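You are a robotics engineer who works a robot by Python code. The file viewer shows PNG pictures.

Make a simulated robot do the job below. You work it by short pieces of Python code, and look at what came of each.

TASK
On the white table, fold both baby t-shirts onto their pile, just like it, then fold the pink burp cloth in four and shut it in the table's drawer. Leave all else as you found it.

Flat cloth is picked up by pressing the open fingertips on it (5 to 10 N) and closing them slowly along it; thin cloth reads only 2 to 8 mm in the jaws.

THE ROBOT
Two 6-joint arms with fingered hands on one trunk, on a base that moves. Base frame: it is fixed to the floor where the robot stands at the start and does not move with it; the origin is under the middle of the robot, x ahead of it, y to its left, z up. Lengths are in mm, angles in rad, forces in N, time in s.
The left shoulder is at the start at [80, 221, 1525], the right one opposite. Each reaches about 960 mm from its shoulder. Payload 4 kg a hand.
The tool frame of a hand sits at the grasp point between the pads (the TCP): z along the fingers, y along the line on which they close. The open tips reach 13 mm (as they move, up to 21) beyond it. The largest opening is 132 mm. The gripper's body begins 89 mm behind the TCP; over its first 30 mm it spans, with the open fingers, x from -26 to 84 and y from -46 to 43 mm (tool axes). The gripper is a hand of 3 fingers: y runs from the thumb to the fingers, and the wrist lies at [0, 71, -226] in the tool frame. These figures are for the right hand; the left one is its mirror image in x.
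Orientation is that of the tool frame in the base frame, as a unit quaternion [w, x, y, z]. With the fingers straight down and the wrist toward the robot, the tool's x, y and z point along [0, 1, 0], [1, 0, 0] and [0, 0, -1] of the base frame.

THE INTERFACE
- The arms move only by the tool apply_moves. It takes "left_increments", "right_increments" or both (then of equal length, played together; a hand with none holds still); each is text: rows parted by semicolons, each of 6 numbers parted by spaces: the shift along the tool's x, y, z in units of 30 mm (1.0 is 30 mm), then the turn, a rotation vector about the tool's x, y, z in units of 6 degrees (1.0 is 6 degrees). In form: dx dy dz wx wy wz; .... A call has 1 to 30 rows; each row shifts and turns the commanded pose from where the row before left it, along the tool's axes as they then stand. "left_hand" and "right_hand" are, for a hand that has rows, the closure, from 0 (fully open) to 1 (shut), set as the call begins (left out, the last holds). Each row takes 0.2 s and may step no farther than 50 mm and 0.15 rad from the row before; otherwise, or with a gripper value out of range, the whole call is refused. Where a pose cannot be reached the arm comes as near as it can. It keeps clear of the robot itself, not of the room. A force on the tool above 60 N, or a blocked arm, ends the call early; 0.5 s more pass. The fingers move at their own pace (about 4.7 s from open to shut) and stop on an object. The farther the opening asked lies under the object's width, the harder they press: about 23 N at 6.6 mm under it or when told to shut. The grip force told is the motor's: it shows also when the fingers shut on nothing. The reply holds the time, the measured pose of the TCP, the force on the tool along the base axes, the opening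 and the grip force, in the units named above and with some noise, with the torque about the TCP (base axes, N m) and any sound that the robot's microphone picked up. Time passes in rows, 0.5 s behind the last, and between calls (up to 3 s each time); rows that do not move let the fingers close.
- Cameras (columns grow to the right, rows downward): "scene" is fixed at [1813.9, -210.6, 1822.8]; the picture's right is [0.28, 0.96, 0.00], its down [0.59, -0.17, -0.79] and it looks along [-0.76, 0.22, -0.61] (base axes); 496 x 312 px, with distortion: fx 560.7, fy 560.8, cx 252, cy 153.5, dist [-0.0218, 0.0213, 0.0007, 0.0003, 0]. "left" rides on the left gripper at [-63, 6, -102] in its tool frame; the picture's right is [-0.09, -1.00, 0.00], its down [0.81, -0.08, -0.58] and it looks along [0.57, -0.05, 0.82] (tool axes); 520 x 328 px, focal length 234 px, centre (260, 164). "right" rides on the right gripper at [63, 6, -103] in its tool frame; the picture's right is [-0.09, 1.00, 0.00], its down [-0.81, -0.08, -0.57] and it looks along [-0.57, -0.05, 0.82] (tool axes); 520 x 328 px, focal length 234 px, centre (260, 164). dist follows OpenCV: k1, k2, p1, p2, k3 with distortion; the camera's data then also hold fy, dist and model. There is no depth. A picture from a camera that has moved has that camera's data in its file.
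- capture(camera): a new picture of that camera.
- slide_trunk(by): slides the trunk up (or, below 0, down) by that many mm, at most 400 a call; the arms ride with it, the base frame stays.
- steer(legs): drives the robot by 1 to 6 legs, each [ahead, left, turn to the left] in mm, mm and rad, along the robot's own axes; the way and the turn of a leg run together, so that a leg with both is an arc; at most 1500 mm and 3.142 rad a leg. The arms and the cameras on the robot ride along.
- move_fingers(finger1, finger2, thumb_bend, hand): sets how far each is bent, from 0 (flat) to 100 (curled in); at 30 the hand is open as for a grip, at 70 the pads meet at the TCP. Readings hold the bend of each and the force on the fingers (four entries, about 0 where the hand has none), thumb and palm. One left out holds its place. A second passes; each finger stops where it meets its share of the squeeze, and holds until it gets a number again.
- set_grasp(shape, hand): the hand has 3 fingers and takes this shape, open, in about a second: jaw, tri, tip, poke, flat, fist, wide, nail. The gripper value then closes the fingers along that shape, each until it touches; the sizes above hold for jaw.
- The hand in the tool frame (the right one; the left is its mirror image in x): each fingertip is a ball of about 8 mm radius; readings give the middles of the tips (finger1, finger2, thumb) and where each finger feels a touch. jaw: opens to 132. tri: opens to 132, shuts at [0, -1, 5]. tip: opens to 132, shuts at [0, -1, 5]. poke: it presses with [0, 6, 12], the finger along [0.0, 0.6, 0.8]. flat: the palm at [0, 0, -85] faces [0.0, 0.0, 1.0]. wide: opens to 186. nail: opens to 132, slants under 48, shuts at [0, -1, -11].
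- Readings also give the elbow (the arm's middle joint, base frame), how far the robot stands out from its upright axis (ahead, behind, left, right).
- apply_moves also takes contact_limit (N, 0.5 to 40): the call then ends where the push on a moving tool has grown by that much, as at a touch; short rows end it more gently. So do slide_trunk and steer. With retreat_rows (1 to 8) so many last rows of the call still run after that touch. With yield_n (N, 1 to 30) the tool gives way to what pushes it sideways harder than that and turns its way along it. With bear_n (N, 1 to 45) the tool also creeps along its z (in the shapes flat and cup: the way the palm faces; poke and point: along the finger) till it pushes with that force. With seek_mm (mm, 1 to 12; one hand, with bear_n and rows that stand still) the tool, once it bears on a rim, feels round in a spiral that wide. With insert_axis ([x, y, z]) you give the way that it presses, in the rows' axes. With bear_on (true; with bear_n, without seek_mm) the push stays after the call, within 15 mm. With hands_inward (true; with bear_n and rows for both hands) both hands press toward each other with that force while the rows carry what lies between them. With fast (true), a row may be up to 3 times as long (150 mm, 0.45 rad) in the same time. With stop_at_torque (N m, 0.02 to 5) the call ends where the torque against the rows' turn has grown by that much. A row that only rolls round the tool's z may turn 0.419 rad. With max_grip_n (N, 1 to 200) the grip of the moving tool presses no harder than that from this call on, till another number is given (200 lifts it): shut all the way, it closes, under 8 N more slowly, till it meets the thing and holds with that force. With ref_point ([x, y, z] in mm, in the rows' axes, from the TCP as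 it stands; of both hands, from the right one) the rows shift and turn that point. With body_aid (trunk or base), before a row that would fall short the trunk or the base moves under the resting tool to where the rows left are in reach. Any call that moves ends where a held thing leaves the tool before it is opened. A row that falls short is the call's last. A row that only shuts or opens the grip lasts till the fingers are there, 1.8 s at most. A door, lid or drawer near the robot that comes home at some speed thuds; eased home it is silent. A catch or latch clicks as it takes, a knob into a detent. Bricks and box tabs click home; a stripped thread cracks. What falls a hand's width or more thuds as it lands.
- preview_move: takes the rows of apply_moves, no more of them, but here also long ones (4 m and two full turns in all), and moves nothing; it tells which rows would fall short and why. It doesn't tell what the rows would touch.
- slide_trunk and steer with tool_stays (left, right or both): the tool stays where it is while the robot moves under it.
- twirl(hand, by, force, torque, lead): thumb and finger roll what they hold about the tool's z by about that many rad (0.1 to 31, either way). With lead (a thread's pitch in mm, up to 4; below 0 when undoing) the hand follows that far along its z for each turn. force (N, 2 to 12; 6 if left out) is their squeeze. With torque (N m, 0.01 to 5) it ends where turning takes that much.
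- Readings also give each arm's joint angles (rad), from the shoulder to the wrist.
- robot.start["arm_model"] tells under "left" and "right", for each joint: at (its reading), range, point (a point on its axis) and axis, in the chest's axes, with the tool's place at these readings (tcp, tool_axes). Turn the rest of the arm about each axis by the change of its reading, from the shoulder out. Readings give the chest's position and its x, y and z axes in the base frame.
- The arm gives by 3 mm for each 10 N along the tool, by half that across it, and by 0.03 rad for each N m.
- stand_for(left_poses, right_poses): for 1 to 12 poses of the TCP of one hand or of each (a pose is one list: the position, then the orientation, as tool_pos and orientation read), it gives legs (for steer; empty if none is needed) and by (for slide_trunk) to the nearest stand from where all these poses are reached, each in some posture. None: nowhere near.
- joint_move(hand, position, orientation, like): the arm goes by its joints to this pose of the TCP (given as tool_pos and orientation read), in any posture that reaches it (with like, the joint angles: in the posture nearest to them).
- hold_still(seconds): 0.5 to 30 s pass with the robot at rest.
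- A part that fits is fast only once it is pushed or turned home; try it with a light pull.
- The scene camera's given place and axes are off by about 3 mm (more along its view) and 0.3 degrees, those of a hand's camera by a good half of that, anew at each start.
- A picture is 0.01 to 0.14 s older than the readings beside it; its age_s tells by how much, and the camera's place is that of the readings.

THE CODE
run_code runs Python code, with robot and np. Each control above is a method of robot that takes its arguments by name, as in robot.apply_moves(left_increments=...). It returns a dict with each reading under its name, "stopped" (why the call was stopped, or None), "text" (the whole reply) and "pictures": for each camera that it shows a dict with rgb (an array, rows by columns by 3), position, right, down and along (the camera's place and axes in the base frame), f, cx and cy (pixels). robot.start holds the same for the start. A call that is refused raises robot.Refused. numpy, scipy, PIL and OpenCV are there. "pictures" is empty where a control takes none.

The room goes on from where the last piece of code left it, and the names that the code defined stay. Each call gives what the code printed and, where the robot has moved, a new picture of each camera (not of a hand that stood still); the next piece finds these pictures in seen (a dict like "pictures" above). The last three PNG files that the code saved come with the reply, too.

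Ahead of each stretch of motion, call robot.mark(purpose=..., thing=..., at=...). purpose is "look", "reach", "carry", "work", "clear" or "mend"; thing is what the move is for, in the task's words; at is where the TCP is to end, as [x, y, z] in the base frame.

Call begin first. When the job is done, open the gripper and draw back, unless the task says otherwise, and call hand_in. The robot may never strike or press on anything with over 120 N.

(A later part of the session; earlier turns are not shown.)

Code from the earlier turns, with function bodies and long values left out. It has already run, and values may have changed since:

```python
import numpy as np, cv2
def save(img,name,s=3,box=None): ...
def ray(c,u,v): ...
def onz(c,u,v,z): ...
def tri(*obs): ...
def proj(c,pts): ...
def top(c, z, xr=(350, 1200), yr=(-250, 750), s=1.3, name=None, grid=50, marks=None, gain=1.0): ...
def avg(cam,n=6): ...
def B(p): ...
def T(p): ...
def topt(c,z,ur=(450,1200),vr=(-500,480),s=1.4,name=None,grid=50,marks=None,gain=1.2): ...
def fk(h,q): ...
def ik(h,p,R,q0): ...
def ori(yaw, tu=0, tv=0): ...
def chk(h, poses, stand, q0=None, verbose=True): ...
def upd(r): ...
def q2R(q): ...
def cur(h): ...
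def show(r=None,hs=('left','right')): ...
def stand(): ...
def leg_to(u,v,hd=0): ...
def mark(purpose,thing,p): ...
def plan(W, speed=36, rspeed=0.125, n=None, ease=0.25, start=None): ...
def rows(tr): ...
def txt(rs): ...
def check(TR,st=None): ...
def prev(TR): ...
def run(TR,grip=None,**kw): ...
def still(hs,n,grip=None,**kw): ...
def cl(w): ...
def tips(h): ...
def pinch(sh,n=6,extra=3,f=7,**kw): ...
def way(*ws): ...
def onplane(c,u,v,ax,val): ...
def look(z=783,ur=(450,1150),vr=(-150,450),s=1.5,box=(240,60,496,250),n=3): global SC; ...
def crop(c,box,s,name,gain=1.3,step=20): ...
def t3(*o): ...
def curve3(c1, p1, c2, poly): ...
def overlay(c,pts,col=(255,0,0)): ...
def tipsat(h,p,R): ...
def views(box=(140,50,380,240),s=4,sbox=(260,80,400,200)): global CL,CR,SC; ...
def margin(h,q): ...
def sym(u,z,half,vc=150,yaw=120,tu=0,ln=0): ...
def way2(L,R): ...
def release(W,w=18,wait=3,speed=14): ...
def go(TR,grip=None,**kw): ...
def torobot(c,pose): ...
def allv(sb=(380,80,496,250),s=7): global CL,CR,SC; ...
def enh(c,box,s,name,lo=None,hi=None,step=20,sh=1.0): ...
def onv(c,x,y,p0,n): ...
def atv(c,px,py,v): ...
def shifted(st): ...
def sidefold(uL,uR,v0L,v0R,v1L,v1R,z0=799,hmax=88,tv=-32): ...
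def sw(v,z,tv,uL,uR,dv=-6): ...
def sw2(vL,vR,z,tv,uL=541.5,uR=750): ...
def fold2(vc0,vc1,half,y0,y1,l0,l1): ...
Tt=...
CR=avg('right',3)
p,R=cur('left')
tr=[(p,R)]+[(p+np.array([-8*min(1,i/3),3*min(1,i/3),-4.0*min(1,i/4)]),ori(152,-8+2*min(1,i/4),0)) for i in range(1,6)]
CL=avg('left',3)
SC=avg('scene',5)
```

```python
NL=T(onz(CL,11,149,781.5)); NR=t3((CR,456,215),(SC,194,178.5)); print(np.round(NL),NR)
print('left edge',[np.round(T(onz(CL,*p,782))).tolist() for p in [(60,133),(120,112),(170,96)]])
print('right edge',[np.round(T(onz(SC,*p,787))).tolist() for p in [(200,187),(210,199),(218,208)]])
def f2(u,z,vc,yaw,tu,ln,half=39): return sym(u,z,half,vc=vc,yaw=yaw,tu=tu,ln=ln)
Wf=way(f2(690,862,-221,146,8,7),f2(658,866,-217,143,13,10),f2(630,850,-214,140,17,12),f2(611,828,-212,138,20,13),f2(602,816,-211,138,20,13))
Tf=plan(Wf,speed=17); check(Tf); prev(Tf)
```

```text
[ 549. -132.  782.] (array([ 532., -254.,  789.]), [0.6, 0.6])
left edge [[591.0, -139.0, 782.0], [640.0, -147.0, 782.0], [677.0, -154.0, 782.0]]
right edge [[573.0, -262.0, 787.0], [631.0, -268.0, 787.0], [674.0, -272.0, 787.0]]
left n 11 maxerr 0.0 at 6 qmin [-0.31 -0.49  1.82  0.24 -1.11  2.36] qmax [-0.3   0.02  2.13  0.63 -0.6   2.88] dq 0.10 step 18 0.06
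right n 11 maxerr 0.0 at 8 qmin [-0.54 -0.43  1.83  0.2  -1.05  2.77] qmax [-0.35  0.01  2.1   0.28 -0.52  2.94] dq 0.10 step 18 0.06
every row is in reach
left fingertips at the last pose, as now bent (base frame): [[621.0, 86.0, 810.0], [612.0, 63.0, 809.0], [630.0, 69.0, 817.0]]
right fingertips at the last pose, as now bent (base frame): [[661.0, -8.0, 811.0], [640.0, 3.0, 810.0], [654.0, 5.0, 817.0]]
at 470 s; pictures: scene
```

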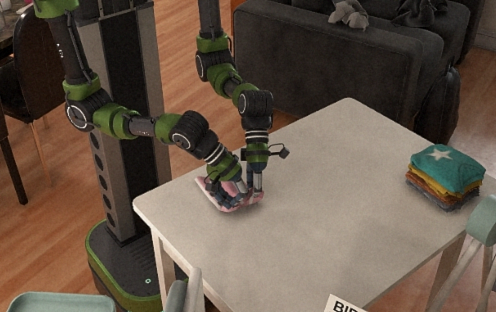

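```python
O=np.array([540.5,-193]);ax=np.array([0.990,-0.139]);bx=np.array([0.139,0.990])
def f3(s,z,yaw,tu,ln,k=1,bc=-9.5,half=39):
    c=O+s*ax+bc*bx; b=np.array([0.139*k,np.sqrt(1-(0.139*k)**2)])
    d=sym(c[0],z,half,vc=c[1],yaw=yaw,tu=tu,ln=ln)
    return {'left':([*(c+half*b),z],d['left'][1]),'right':([*(c-half*b),z],d['right'][1])}
Wf=way(f3(154,862,146,8,7,0.6,-8),f3(123,866,143,13,10),f3(95,849,140,17,12),f3(76,828,138,20,13),f3(67,815,138,20,13))
Tf=plan(Wf,speed=17); prev(Tf)
go(Tf)
allv((170,120,320,250),7)
```

```text
every row is in reach
left fingertips at the last pose, as now bent (base frame): [[630.0, 88.0, 809.0], [621.0, 66.0, 808.0], [639.0, 71.0, 816.0]]
right fingertips at the last pose, as now bent (base frame): [[660.0, -9.0, 810.0], [638.0, 2.0, 809.0], [652.0, 4.0, 816.0]]
left n 11 maxerr 0.0 at 6 qmin [-0.31 -0.46  1.82  0.24 -1.11  2.35] qmax [-0.3   0.02  2.11  0.63 -0.61  2.88] dq 0.10 step 18 0.06
right n 11 maxerr 0.0 at 7 qmin [-0.55 -0.44  1.83  0.2  -1.05  2.77] qmax [-0.35  0.01  2.1   0.27 -0.51  2.93] dq 0.10 step 18 0.06
t 473.1 stopped: None []
left [ 610.1 -172.2  814.7] yaw 137 z [ 0.34 -0.22 -0.92] F [ 1.9 -1.7  0.5] w 8.4 g 23.2 ff [0.0, 0.0, 0.0, 0.0, 0.0, 0.0] q [-0.3  -0.45  2.05  0.63 -0.62  2.35]
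right [ 599.8 -250.   815.6] yaw -137 z [ 0.34  0.22 -0.92] F [0.3 1.  1.5] w 3.8 g 23.0 ff [0.1, 0.0, 0.1, 0.0, 0.0, 0.0] q [-0.53 -0.42  2.04  0.29 -0.53  2.74]
at 474 s; pictures: scene, right, left, l.png, r.png, s.png
```

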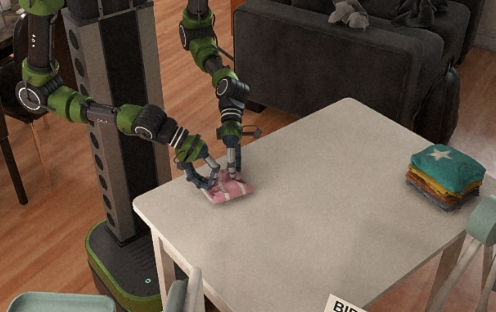

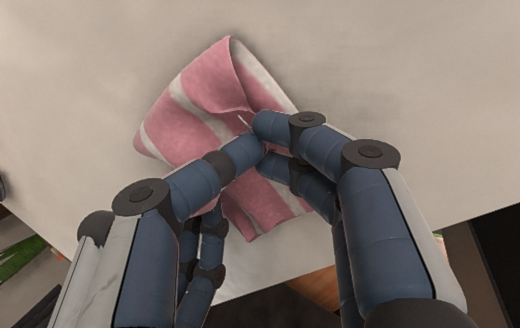

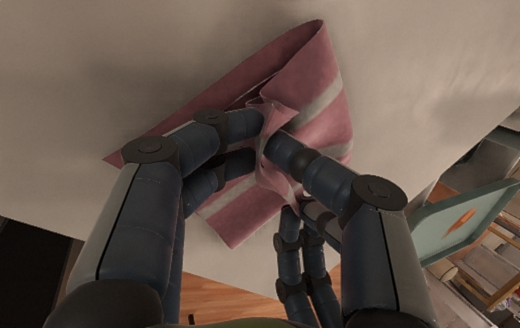

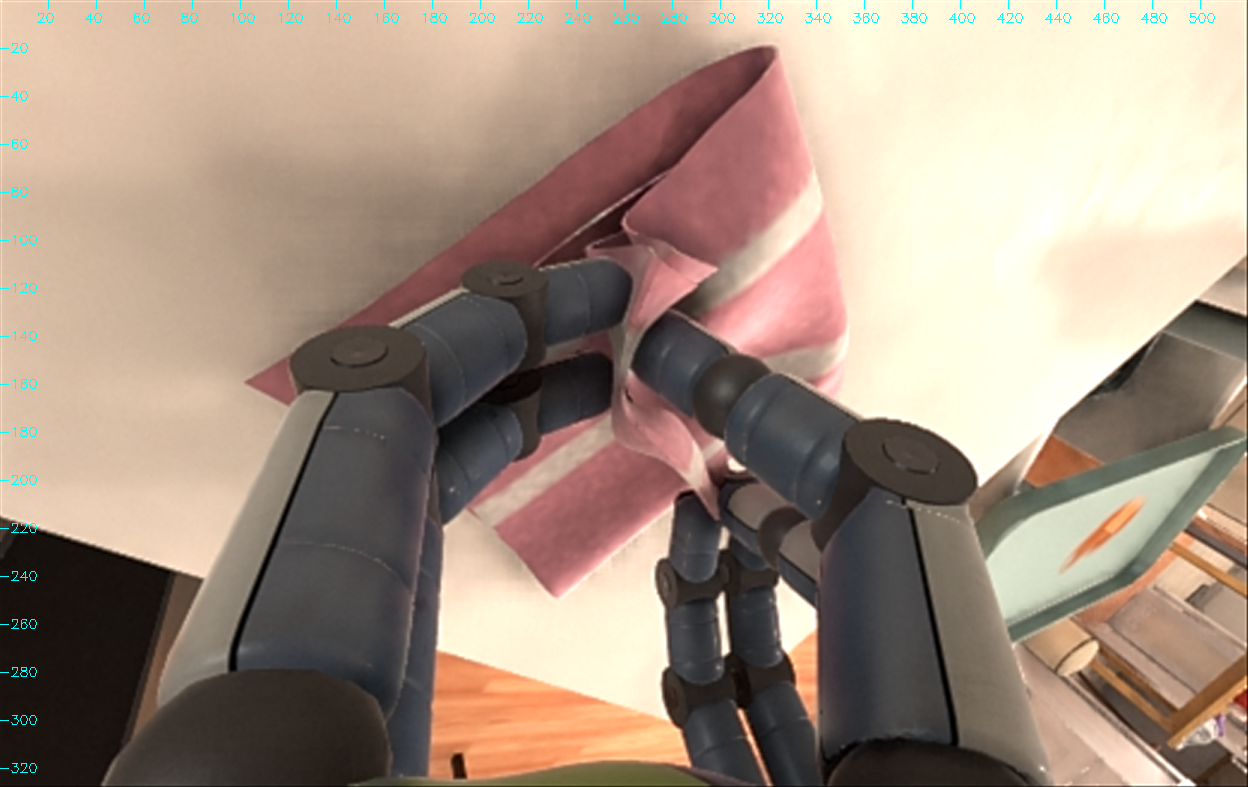

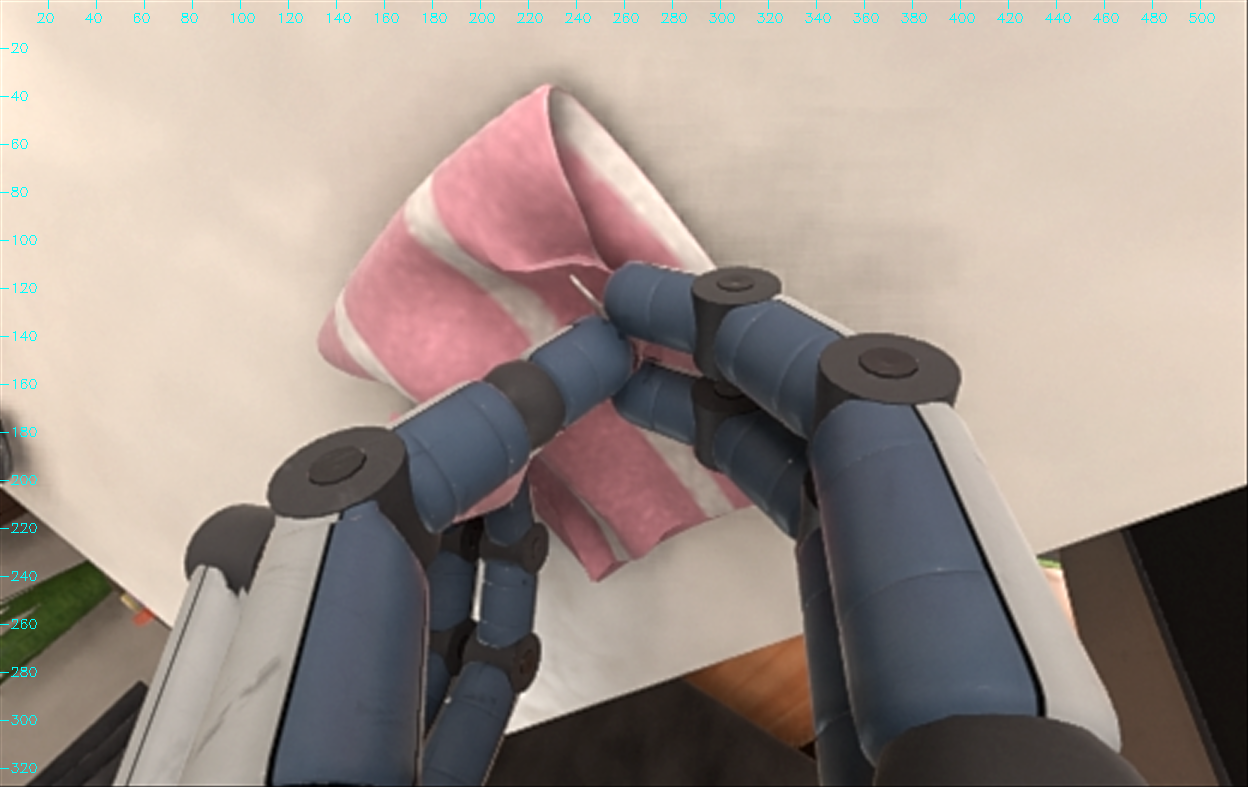

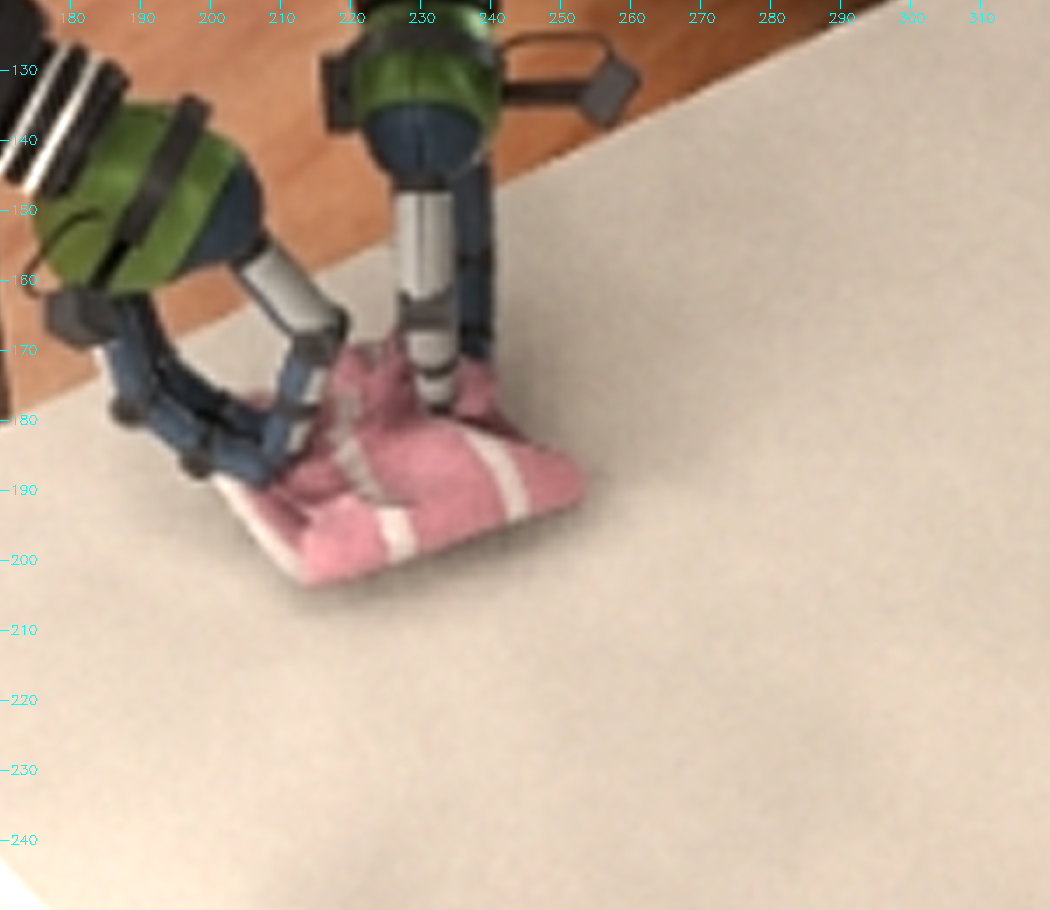

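```python
FL=t3((CL,322,20),(SC,253.5,190)); FR=t3((CR,229,36),(SC,213.5,203)); print(FL,FR)
NL=T(onz(CL,102,159,781.5)); NR=t3((CL,231,249),(CR,400,200))
print(np.round(NL),np.round(T(onz(CL,231,249,788))))
for n,p in (('FL',FL[0]),('FR',FR[0]),('NL',NL),('NR',T(onz(CL,231,249,788)))): print(n,np.round([(p[:2]-O)@ax,(p[:2]-O)@bx]))
topt(CL,788,(500,720),(-310,-90),4.5,'tl.png',gain=2.0);topt(CR,788,(500,720),(-310,-90),4.5,'tr.png',gain=1.4)
```

```text
(array([ 680., -156.,  792.]), [0.4, 0.4]) (array([ 651., -271.,  788.]), [0.3, 0.3])
[ 546. -132.  782.] [ 535. -249.  788.]
FL [133.  56.]
FR [120. -62.]
NL [-3. 61.]
NR [  2. -56.]
at 474 s; pictures: tl.png, tr.png
```

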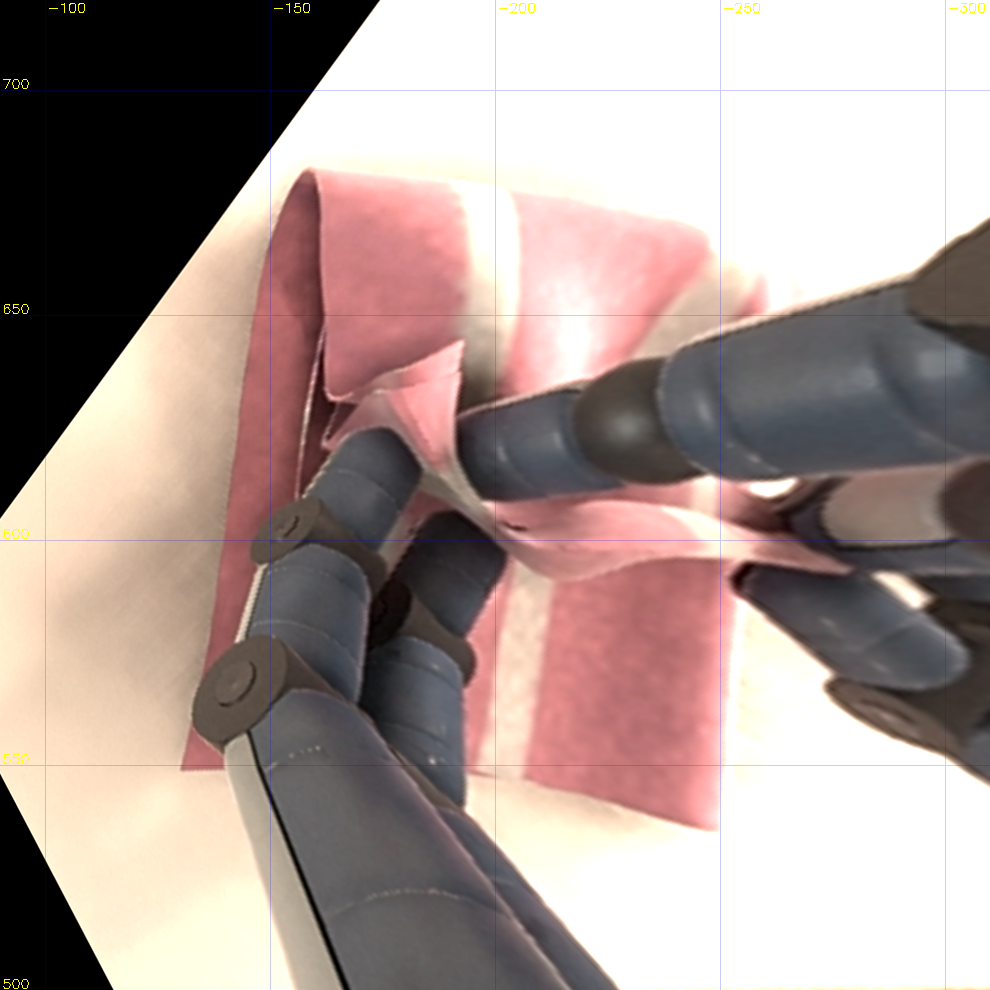

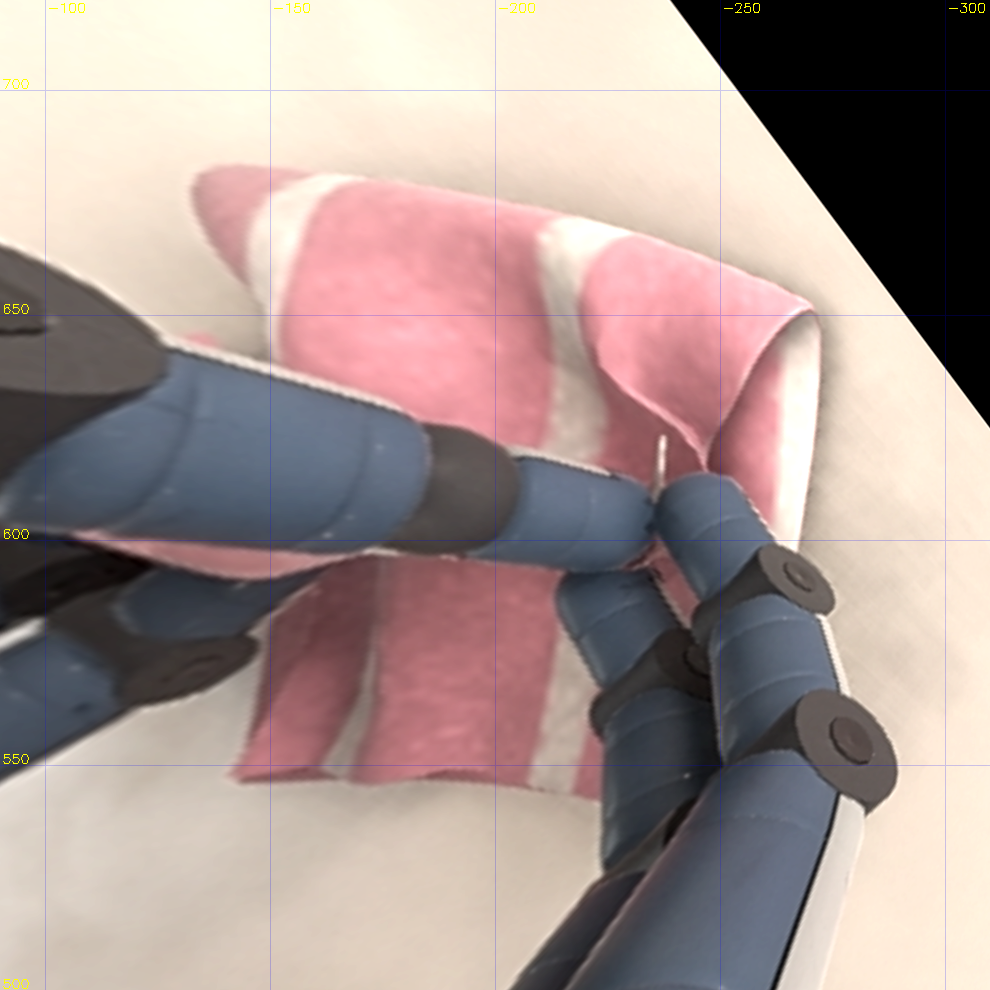

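```python
def hp(s,b,z,yaw,tu,ln): 
    c=O+s*ax+b*bx; sg=1 if yaw>0 else -1
    return ([c[0],c[1],z],ori(yaw,tu,-sg*ln))
print(np.round(hp(67,29.5,815,138,20,13)[1]-Tf['left'][-1][1],2))
W=way2([hp(42,33,813,136,20,13)],[hp(53,-51,813,-136,20,13)])
Tg=plan(W,speed=8); prev(Tg)
go(Tg)
allv((170,120,320,250),7)
```

```text
[[ 0.  0.  0.]
 [ 0. -0.  0.]
 [ 0.  0.  0.]]
every row is in reach
left fingertips at the last pose, as now bent (base frame): [[606.0, 85.0, 807.0], [597.0, 62.0, 806.0], [615.0, 68.0, 814.0]]
right fingertips at the last pose, as now bent (base frame): [[647.0, -15.0, 807.0], [626.0, -5.0, 807.0], [640.0, -2.0, 813.0]]
left n 4 maxerr 0.0 at 3 qmin [-0.31 -0.53  2.06  0.62 -0.61  2.26] qmax [-0.3  -0.47  2.09  0.7  -0.61  2.36] dq 0.03 step 7 0.01
right n 4 maxerr 0.0 at 0 qmin [-0.57 -0.47  2.04  0.26 -0.52  2.76] qmax [-0.54 -0.44  2.05  0.26 -0.5   2.78] dq 0.01 step 4 0.01
t 479.0 stopped: None []
left [ 587.1 -167.1  812.7] yaw 135 z [ 0.34 -0.23 -0.91] F [ 2.2 -5.7 -1. ] w 7.7 g 23.4 ff [0.0, 0.1, 0.0, 0.0, 0.0, 0.0] q [-0.29 -0.51  2.08  0.72 -0.62  2.24]
right [ 585.8 -250.   812.7] yaw -135 z [ 0.35  0.22 -0.91] F [0.  4.8 2. ] w 3.8 g 23.1 ff [0.0, 0.0, 0.1, 0.1, 0.0, 0.0] q [-0.56 -0.46  2.05  0.28 -0.49  2.74]
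at 480 s; pictures: scene, right, left, l.png, r.png, s.png
```

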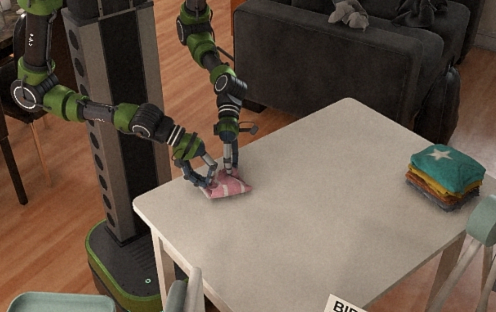

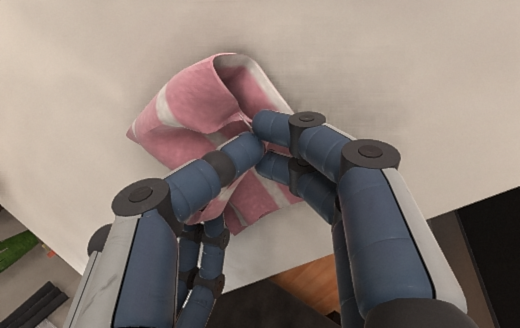

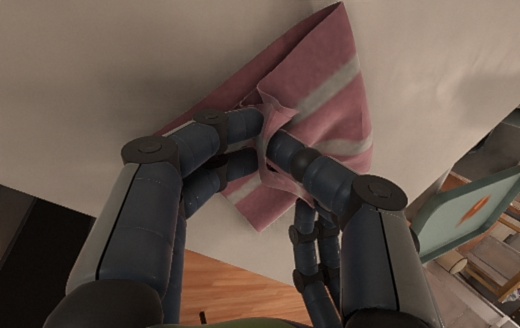

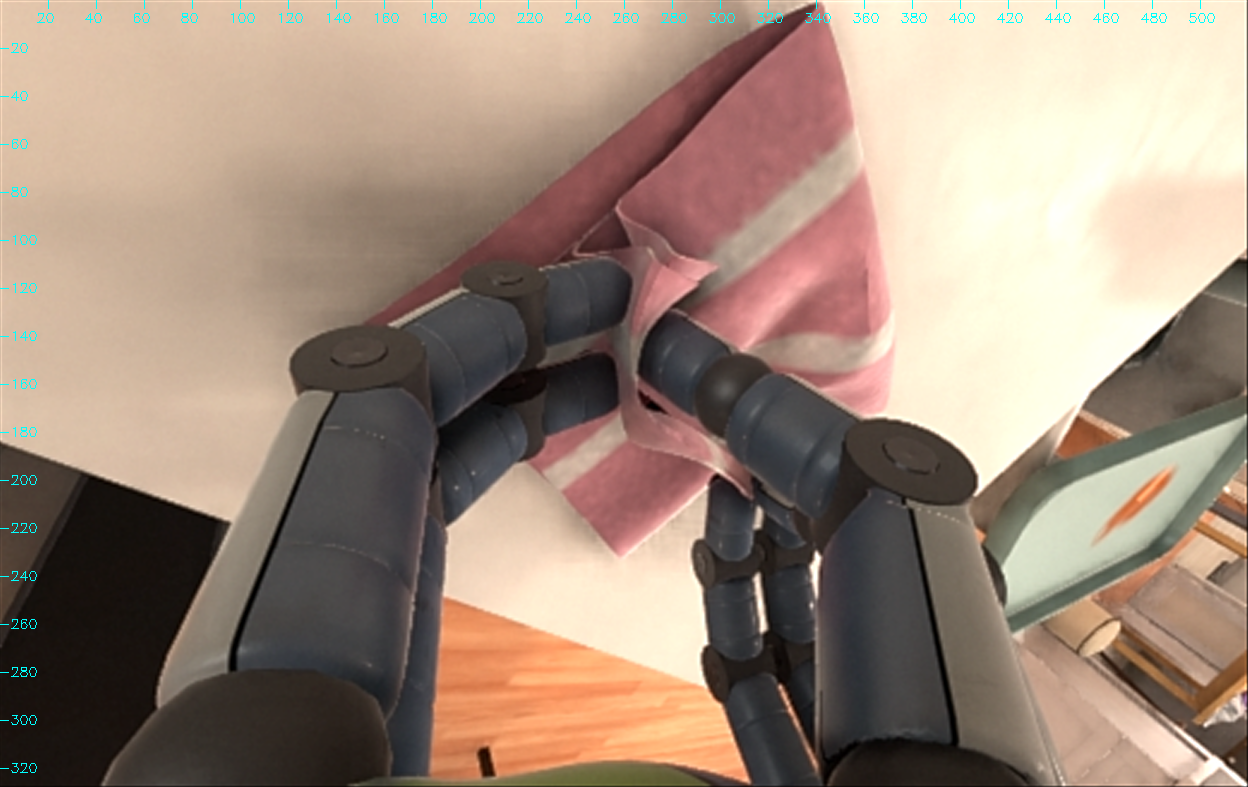

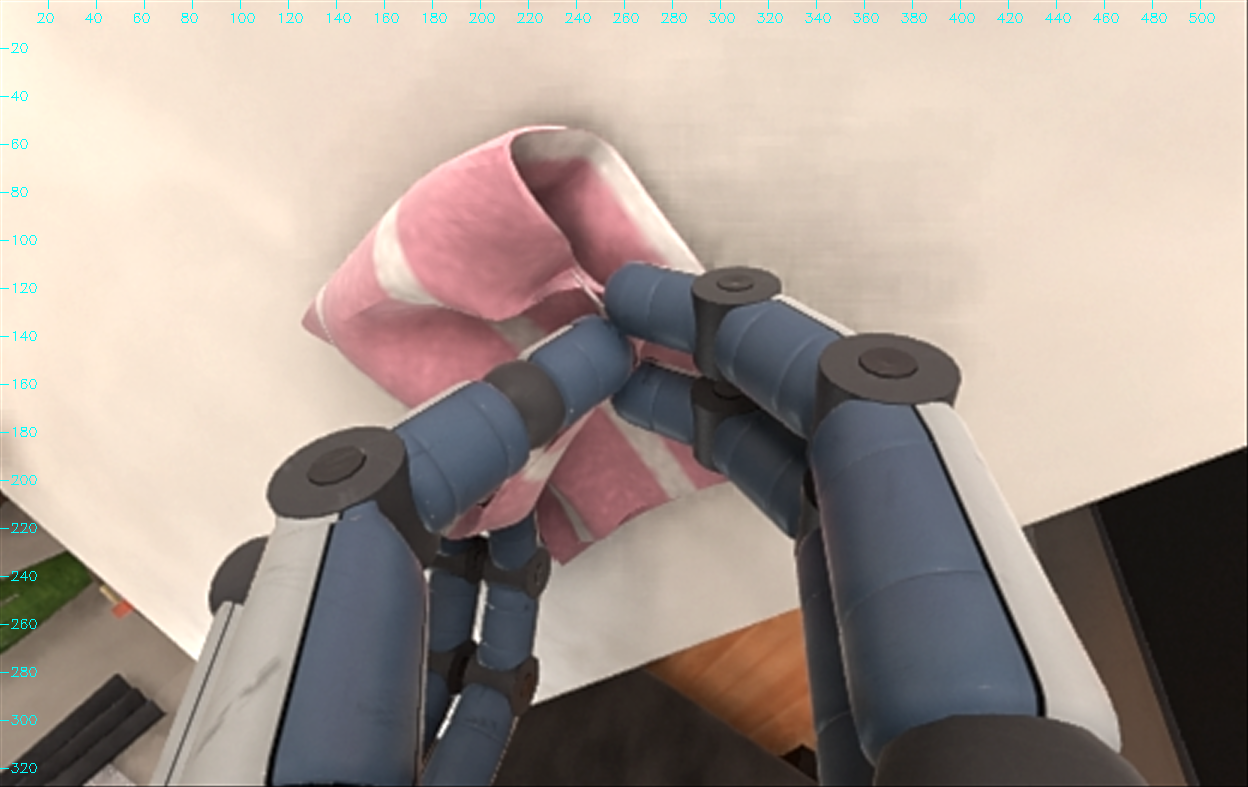

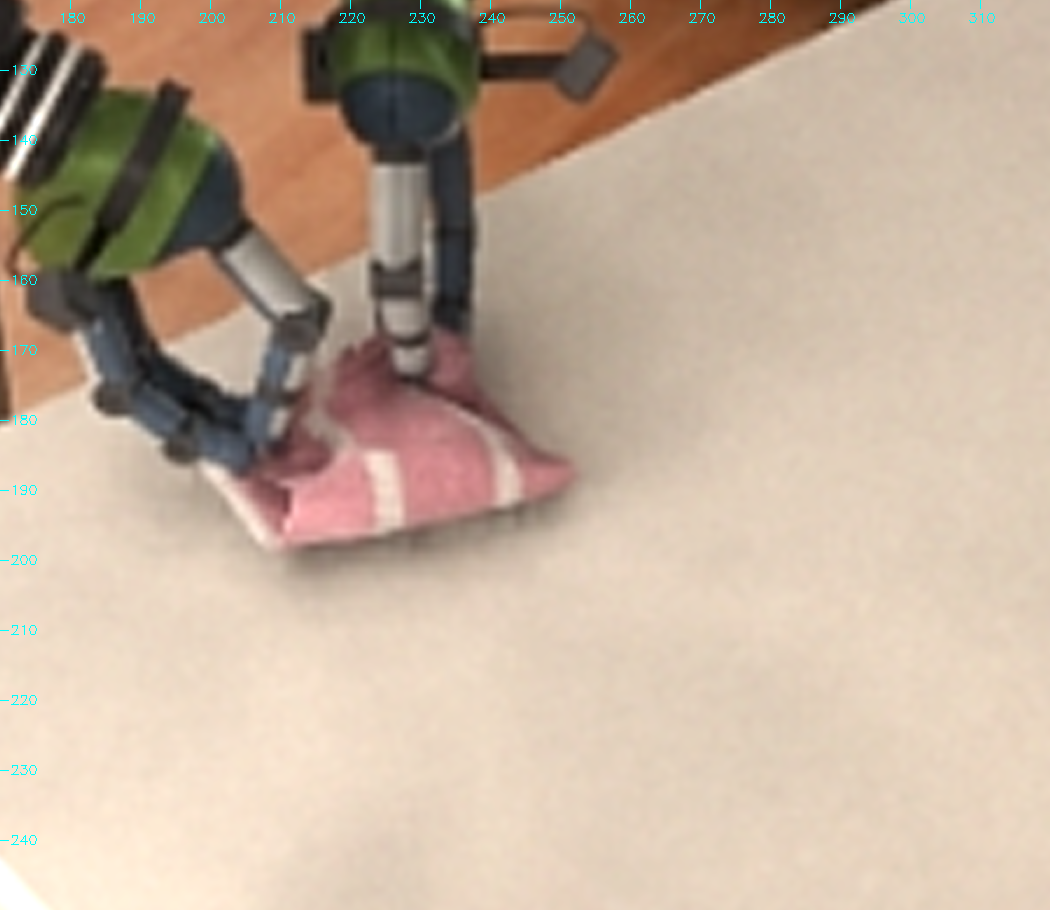

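```python
FL=t3((CL,340,2),(SC,252.5,187.5)); FR=t3((CR,225,53),(SC,211,198)); print(FL,FR)
for n,p in (('FL',FL[0]),('FR',FR[0]),('NR',T(onz(CL,258,232,788))),('NL',T(onz(CR,234,235,782))),('mid',T(onz(SC,232,195.5,788)))): print(n,np.round(p),np.round([(p[:2]-O)@ax,(p[:2]-O)@bx]))
Wr=way2([hp(28,37,809,134,16,11),hp(8,44,806,131,12,9),hp(-12,50,812,127,9,7),hp(-14,56,850,122,4,4)],
        [hp(36,-54,809,-134,16,11),hp(14,-59,806,-131,12,9),hp(-8,-63,812,-127,9,7),hp(-10,-68,850,-122,4,4)])
Tr=plan(Wr,speed=12); check(Tr); prev(Tr)
```

```text
(array([ 670., -152.,  792.]), [0.9, 0.9]) (array([ 634., -265.,  792.]), [1.6, 1.6])
FL [ 670. -152.  792.] [123.  59.]
FR [ 634. -265.  792.] [103. -58.]
NR [ 536. -246.  788.] [  3. -53.]
NL [ 544. -135.  782.] [-5. 58.]
mid [ 658. -213.  788.] [119.  -4.]
left n 11 maxerr 0.0 at 3 qmin [-0.29 -0.56  2.08  0.56 -1.23  2.24] qmax [-0.22 -0.49  2.29  0.72 -0.6   2.3 ] dq 0.08 step 13 0.05
right n 11 maxerr 0.0 at 6 qmin [-0.65 -0.5   2.05  0.23 -1.09  2.69] qmax [-0.58 -0.43  2.25  0.31 -0.49  2.78] dq 0.08 step 13 0.05
every row is in reach
left fingertips at the last pose, as now bent (base frame): [[547.0, 94.0, 846.0], [534.0, 74.0, 846.0], [554.0, 74.0, 849.0]]
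right fingertips at the last pose, as now bent (base frame): [[592.0, -47.0, 845.0], [569.0, -42.0, 846.0], [582.0, -34.0, 849.0]]
at 483 s; pictures: scene
```

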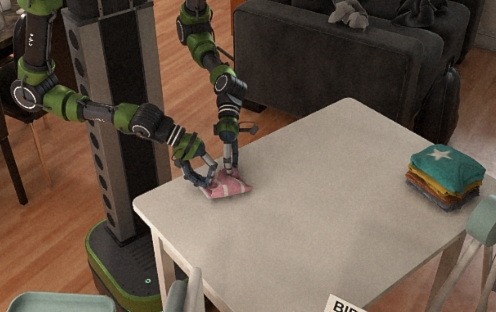

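```python
mark('clear','pink burp cloth',(534,-136,850))
release(Wr,w=22,speed=12)
allv((170,130,280,220),10)
```

```text
left n 14 maxerr 0.0 at 6 qmin [-0.29 -0.56  2.08  0.56 -1.23  2.24] qmax [-0.22 -0.49  2.29  0.72 -0.6   2.3 ] dq 0.08 step 13 0.05
right n 14 maxerr 0.0 at 9 qmin [-0.65 -0.5   2.05  0.23 -1.09  2.69] qmax [-0.58 -0.43  2.25  0.31 -0.49  2.78] dq 0.08 step 13 0.05
t 489.2 stopped: None []
left [ 534.4 -134.9  850.3] yaw 122 z [ 0.08 -0.06 -1.  ] F [ 0.  -1.2 -0.8] w 23.8 g 0.0 ff [0.0, 0.0, 0.0, 0.0, 0.0, 0.0] q [-0.22 -0.47  2.28  0.55 -1.23  2.3 ]
right [ 521.6 -259.7  849.7] yaw -122 z [ 0.07  0.07 -1.  ] F [ 0.6 -0.2  0.4] w 21.3 g 0.1 ff [0.0, 0.0, 0.0, 0.0, 0.0, 0.1] q [-0.58 -0.42  2.25  0.32 -1.1   2.66]
at 489 s; pictures: scene, right, left, l.png, r.png, s.png
```

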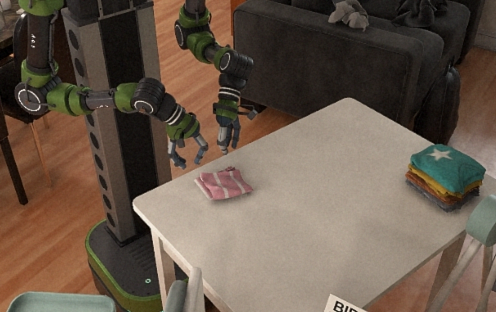

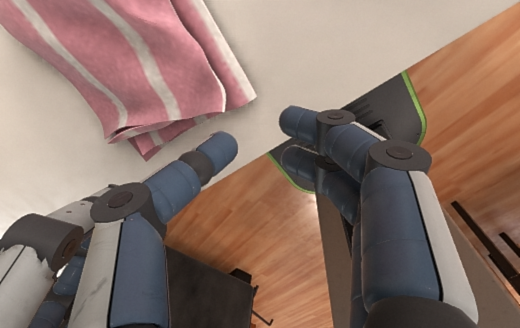

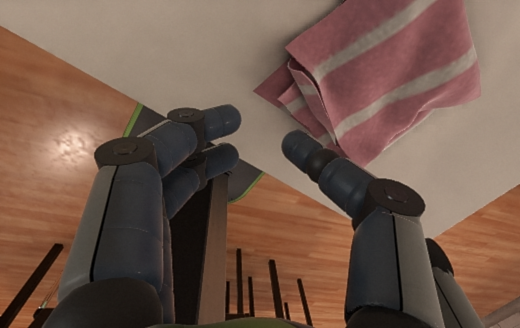

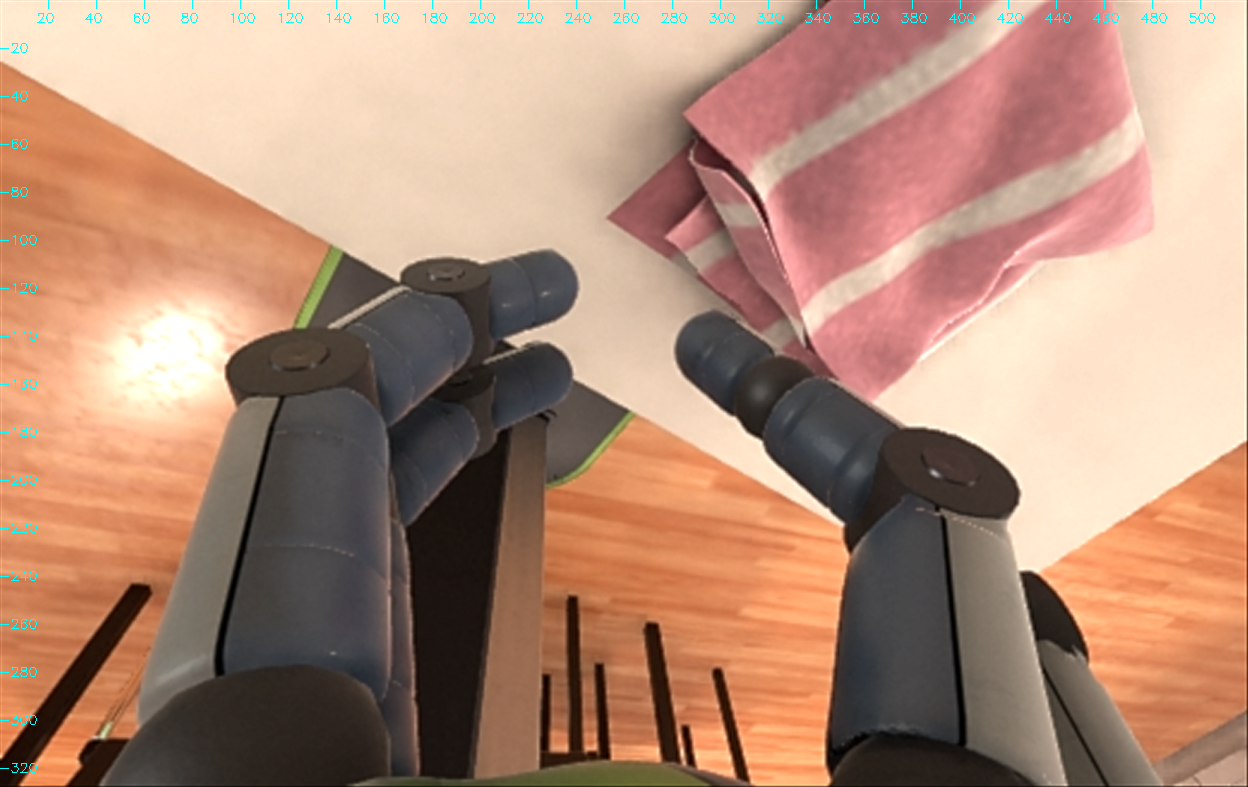

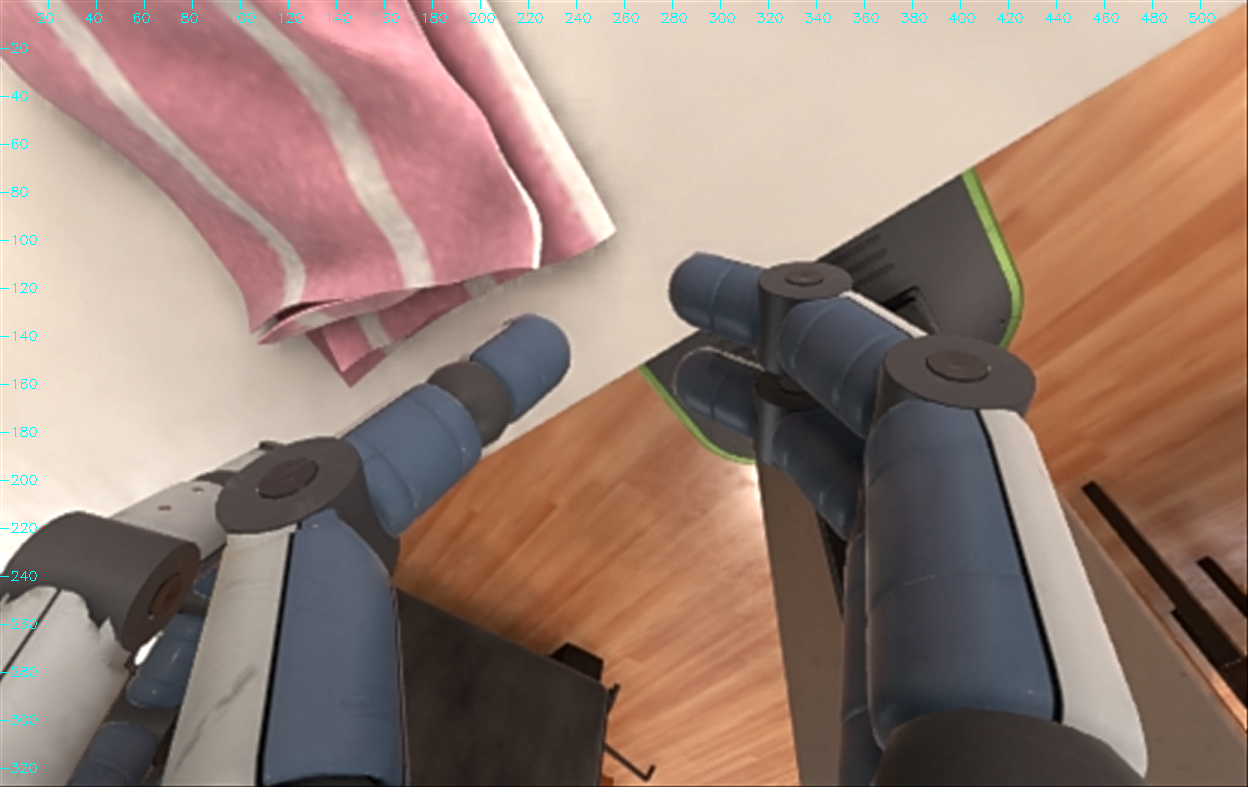

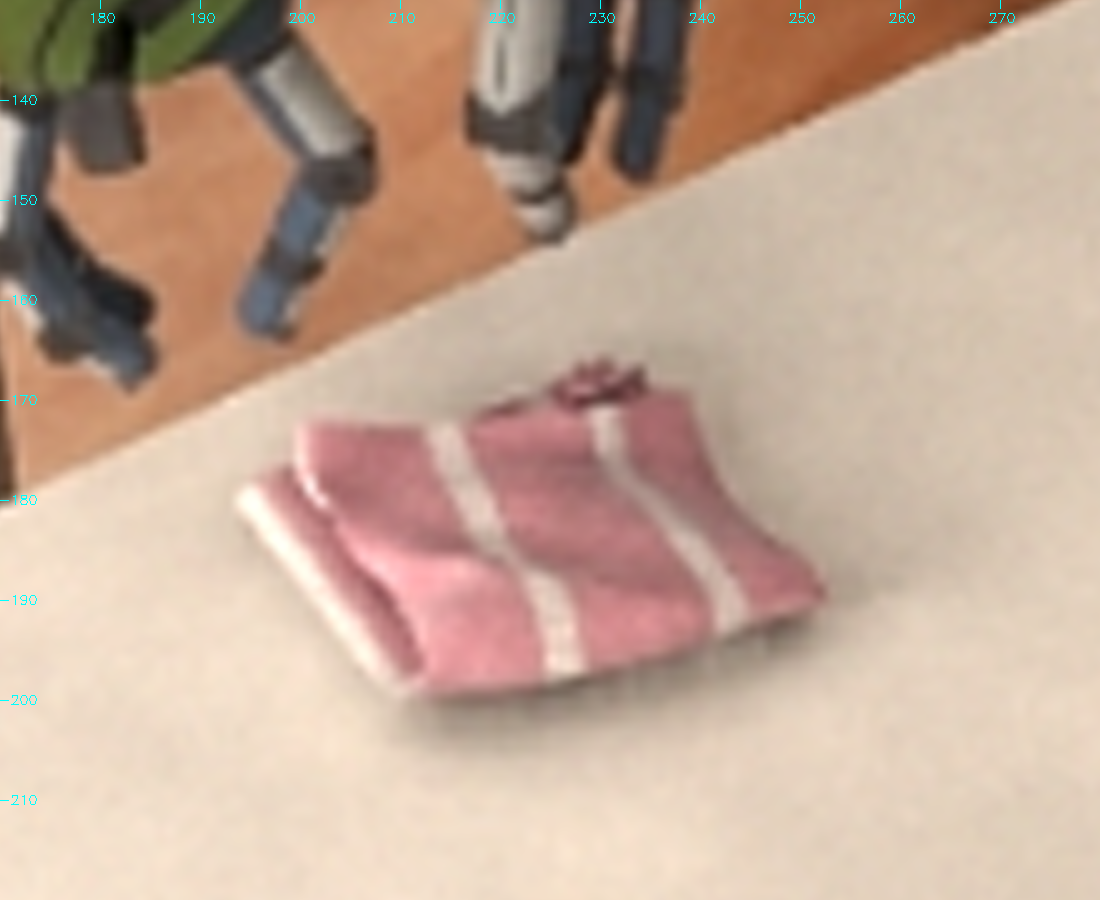

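```python
pts={'bottom corner':((CL,253,91),(CR,145,161)),'2nd corner':((CL,277,98),(CR,142,153)),'3rd corner':((CL,288,58),(CR,107,143)),'top corner':((CL,284,48),(CR,103,138),(SC,238.5,169)),
'top right':((CR,224,111),(SC,200,172.5)),'low right':((CR,256,97),(SC,193.5,179.5)),'fold right':((CL,480,96),(SC,211,199.5))}
for n,o in pts.items():
    p,e=t3(*o); print(n,p,e,np.round([(p[:2]-O)@ax,(p[:2]-O)@bx]))
print(np.round(T(onz(SC,252.5,189.5,790))),np.round(T(onz(SC,232,196.5,787))))
topt(CL,790,(500,720),(-310,-90),4.5,'tl.png',gain=2.0);topt(CR,790,(500,720),(-310,-90),4.5,'tr.png',gain=1.4)
```

```text
bottom corner [ 542. -131.  780.] [0.1, 0.1] [-7. 62.]
2nd corner [ 551. -146.  790.] [0.0, 0.0] [ 4. 48.]
3rd corner [ 575. -133.  795.] [0.6, 0.6] [26. 64.]
top corner [ 579. -129.  790.] [0.6, 0.7, 0.6] [29. 69.]
top right [ 540. -239.  807.] [0.4, 0.4] [  6. -46.]
low right [ 531. -256.  784.] [0.2, 0.2] [ -1. -64.]
fold right [ 642. -272.  794.] [0.9, 0.9] [111. -64.]
[ 675. -155.  790.] [ 660. -215.  787.]
at 489 s; pictures: tl.png, tr.png
```

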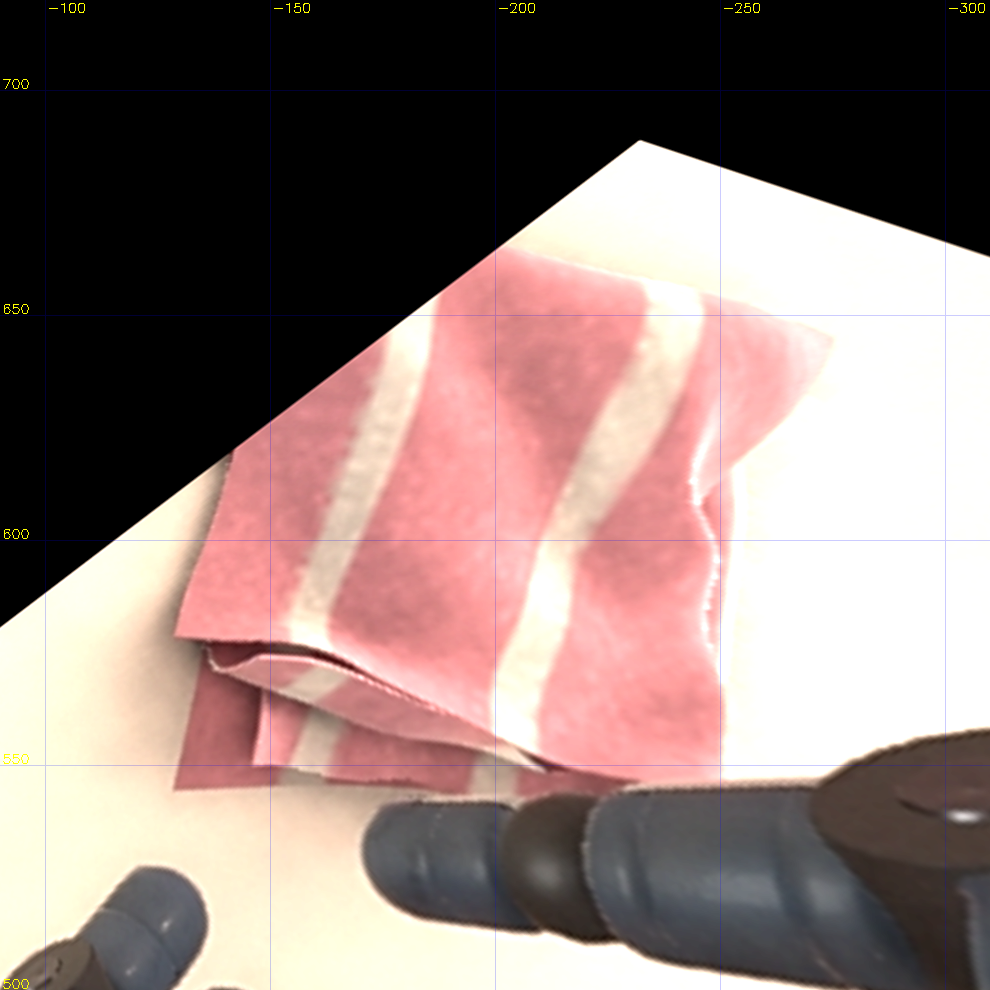

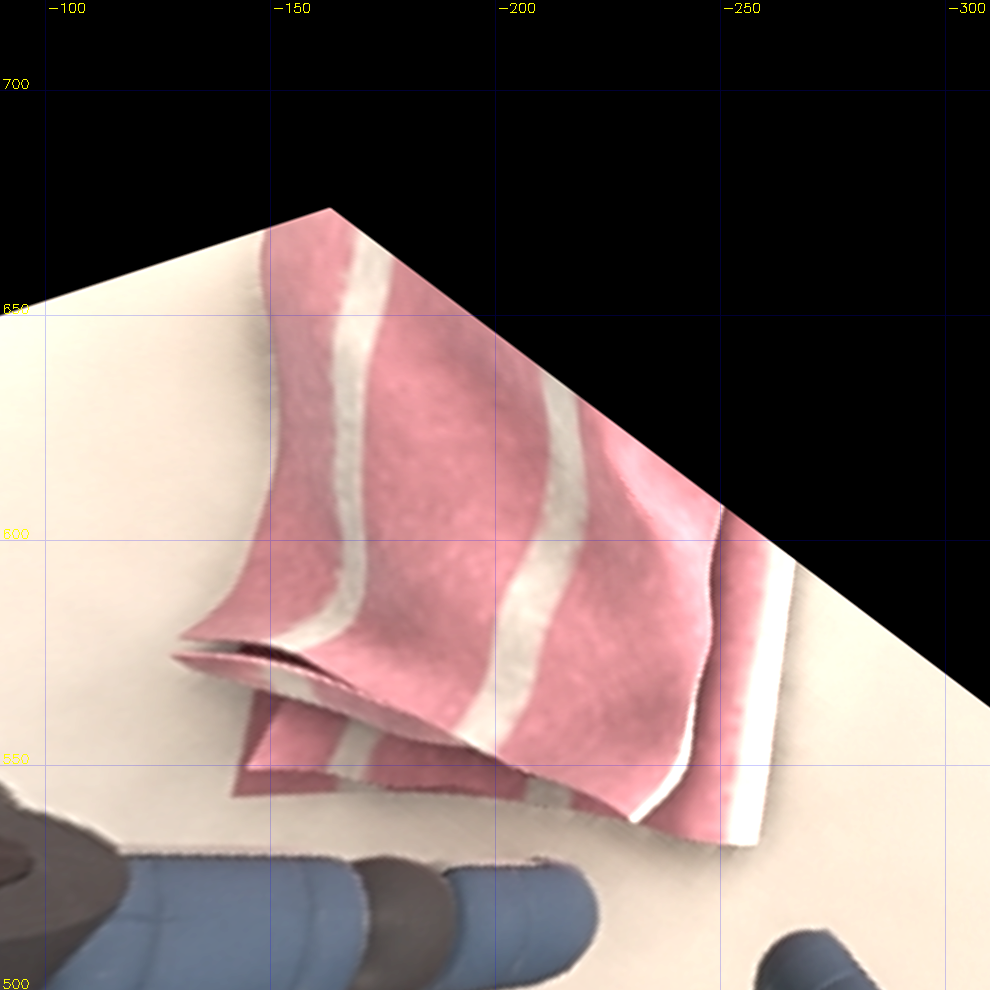

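```python
crop(CL,(245,35,365,165),7.5,'l.png',2.0);crop(CR,(95,95,235,170),8,'r.png',1.4)
```

```text
at 489 s; pictures: l.png, r.png
```

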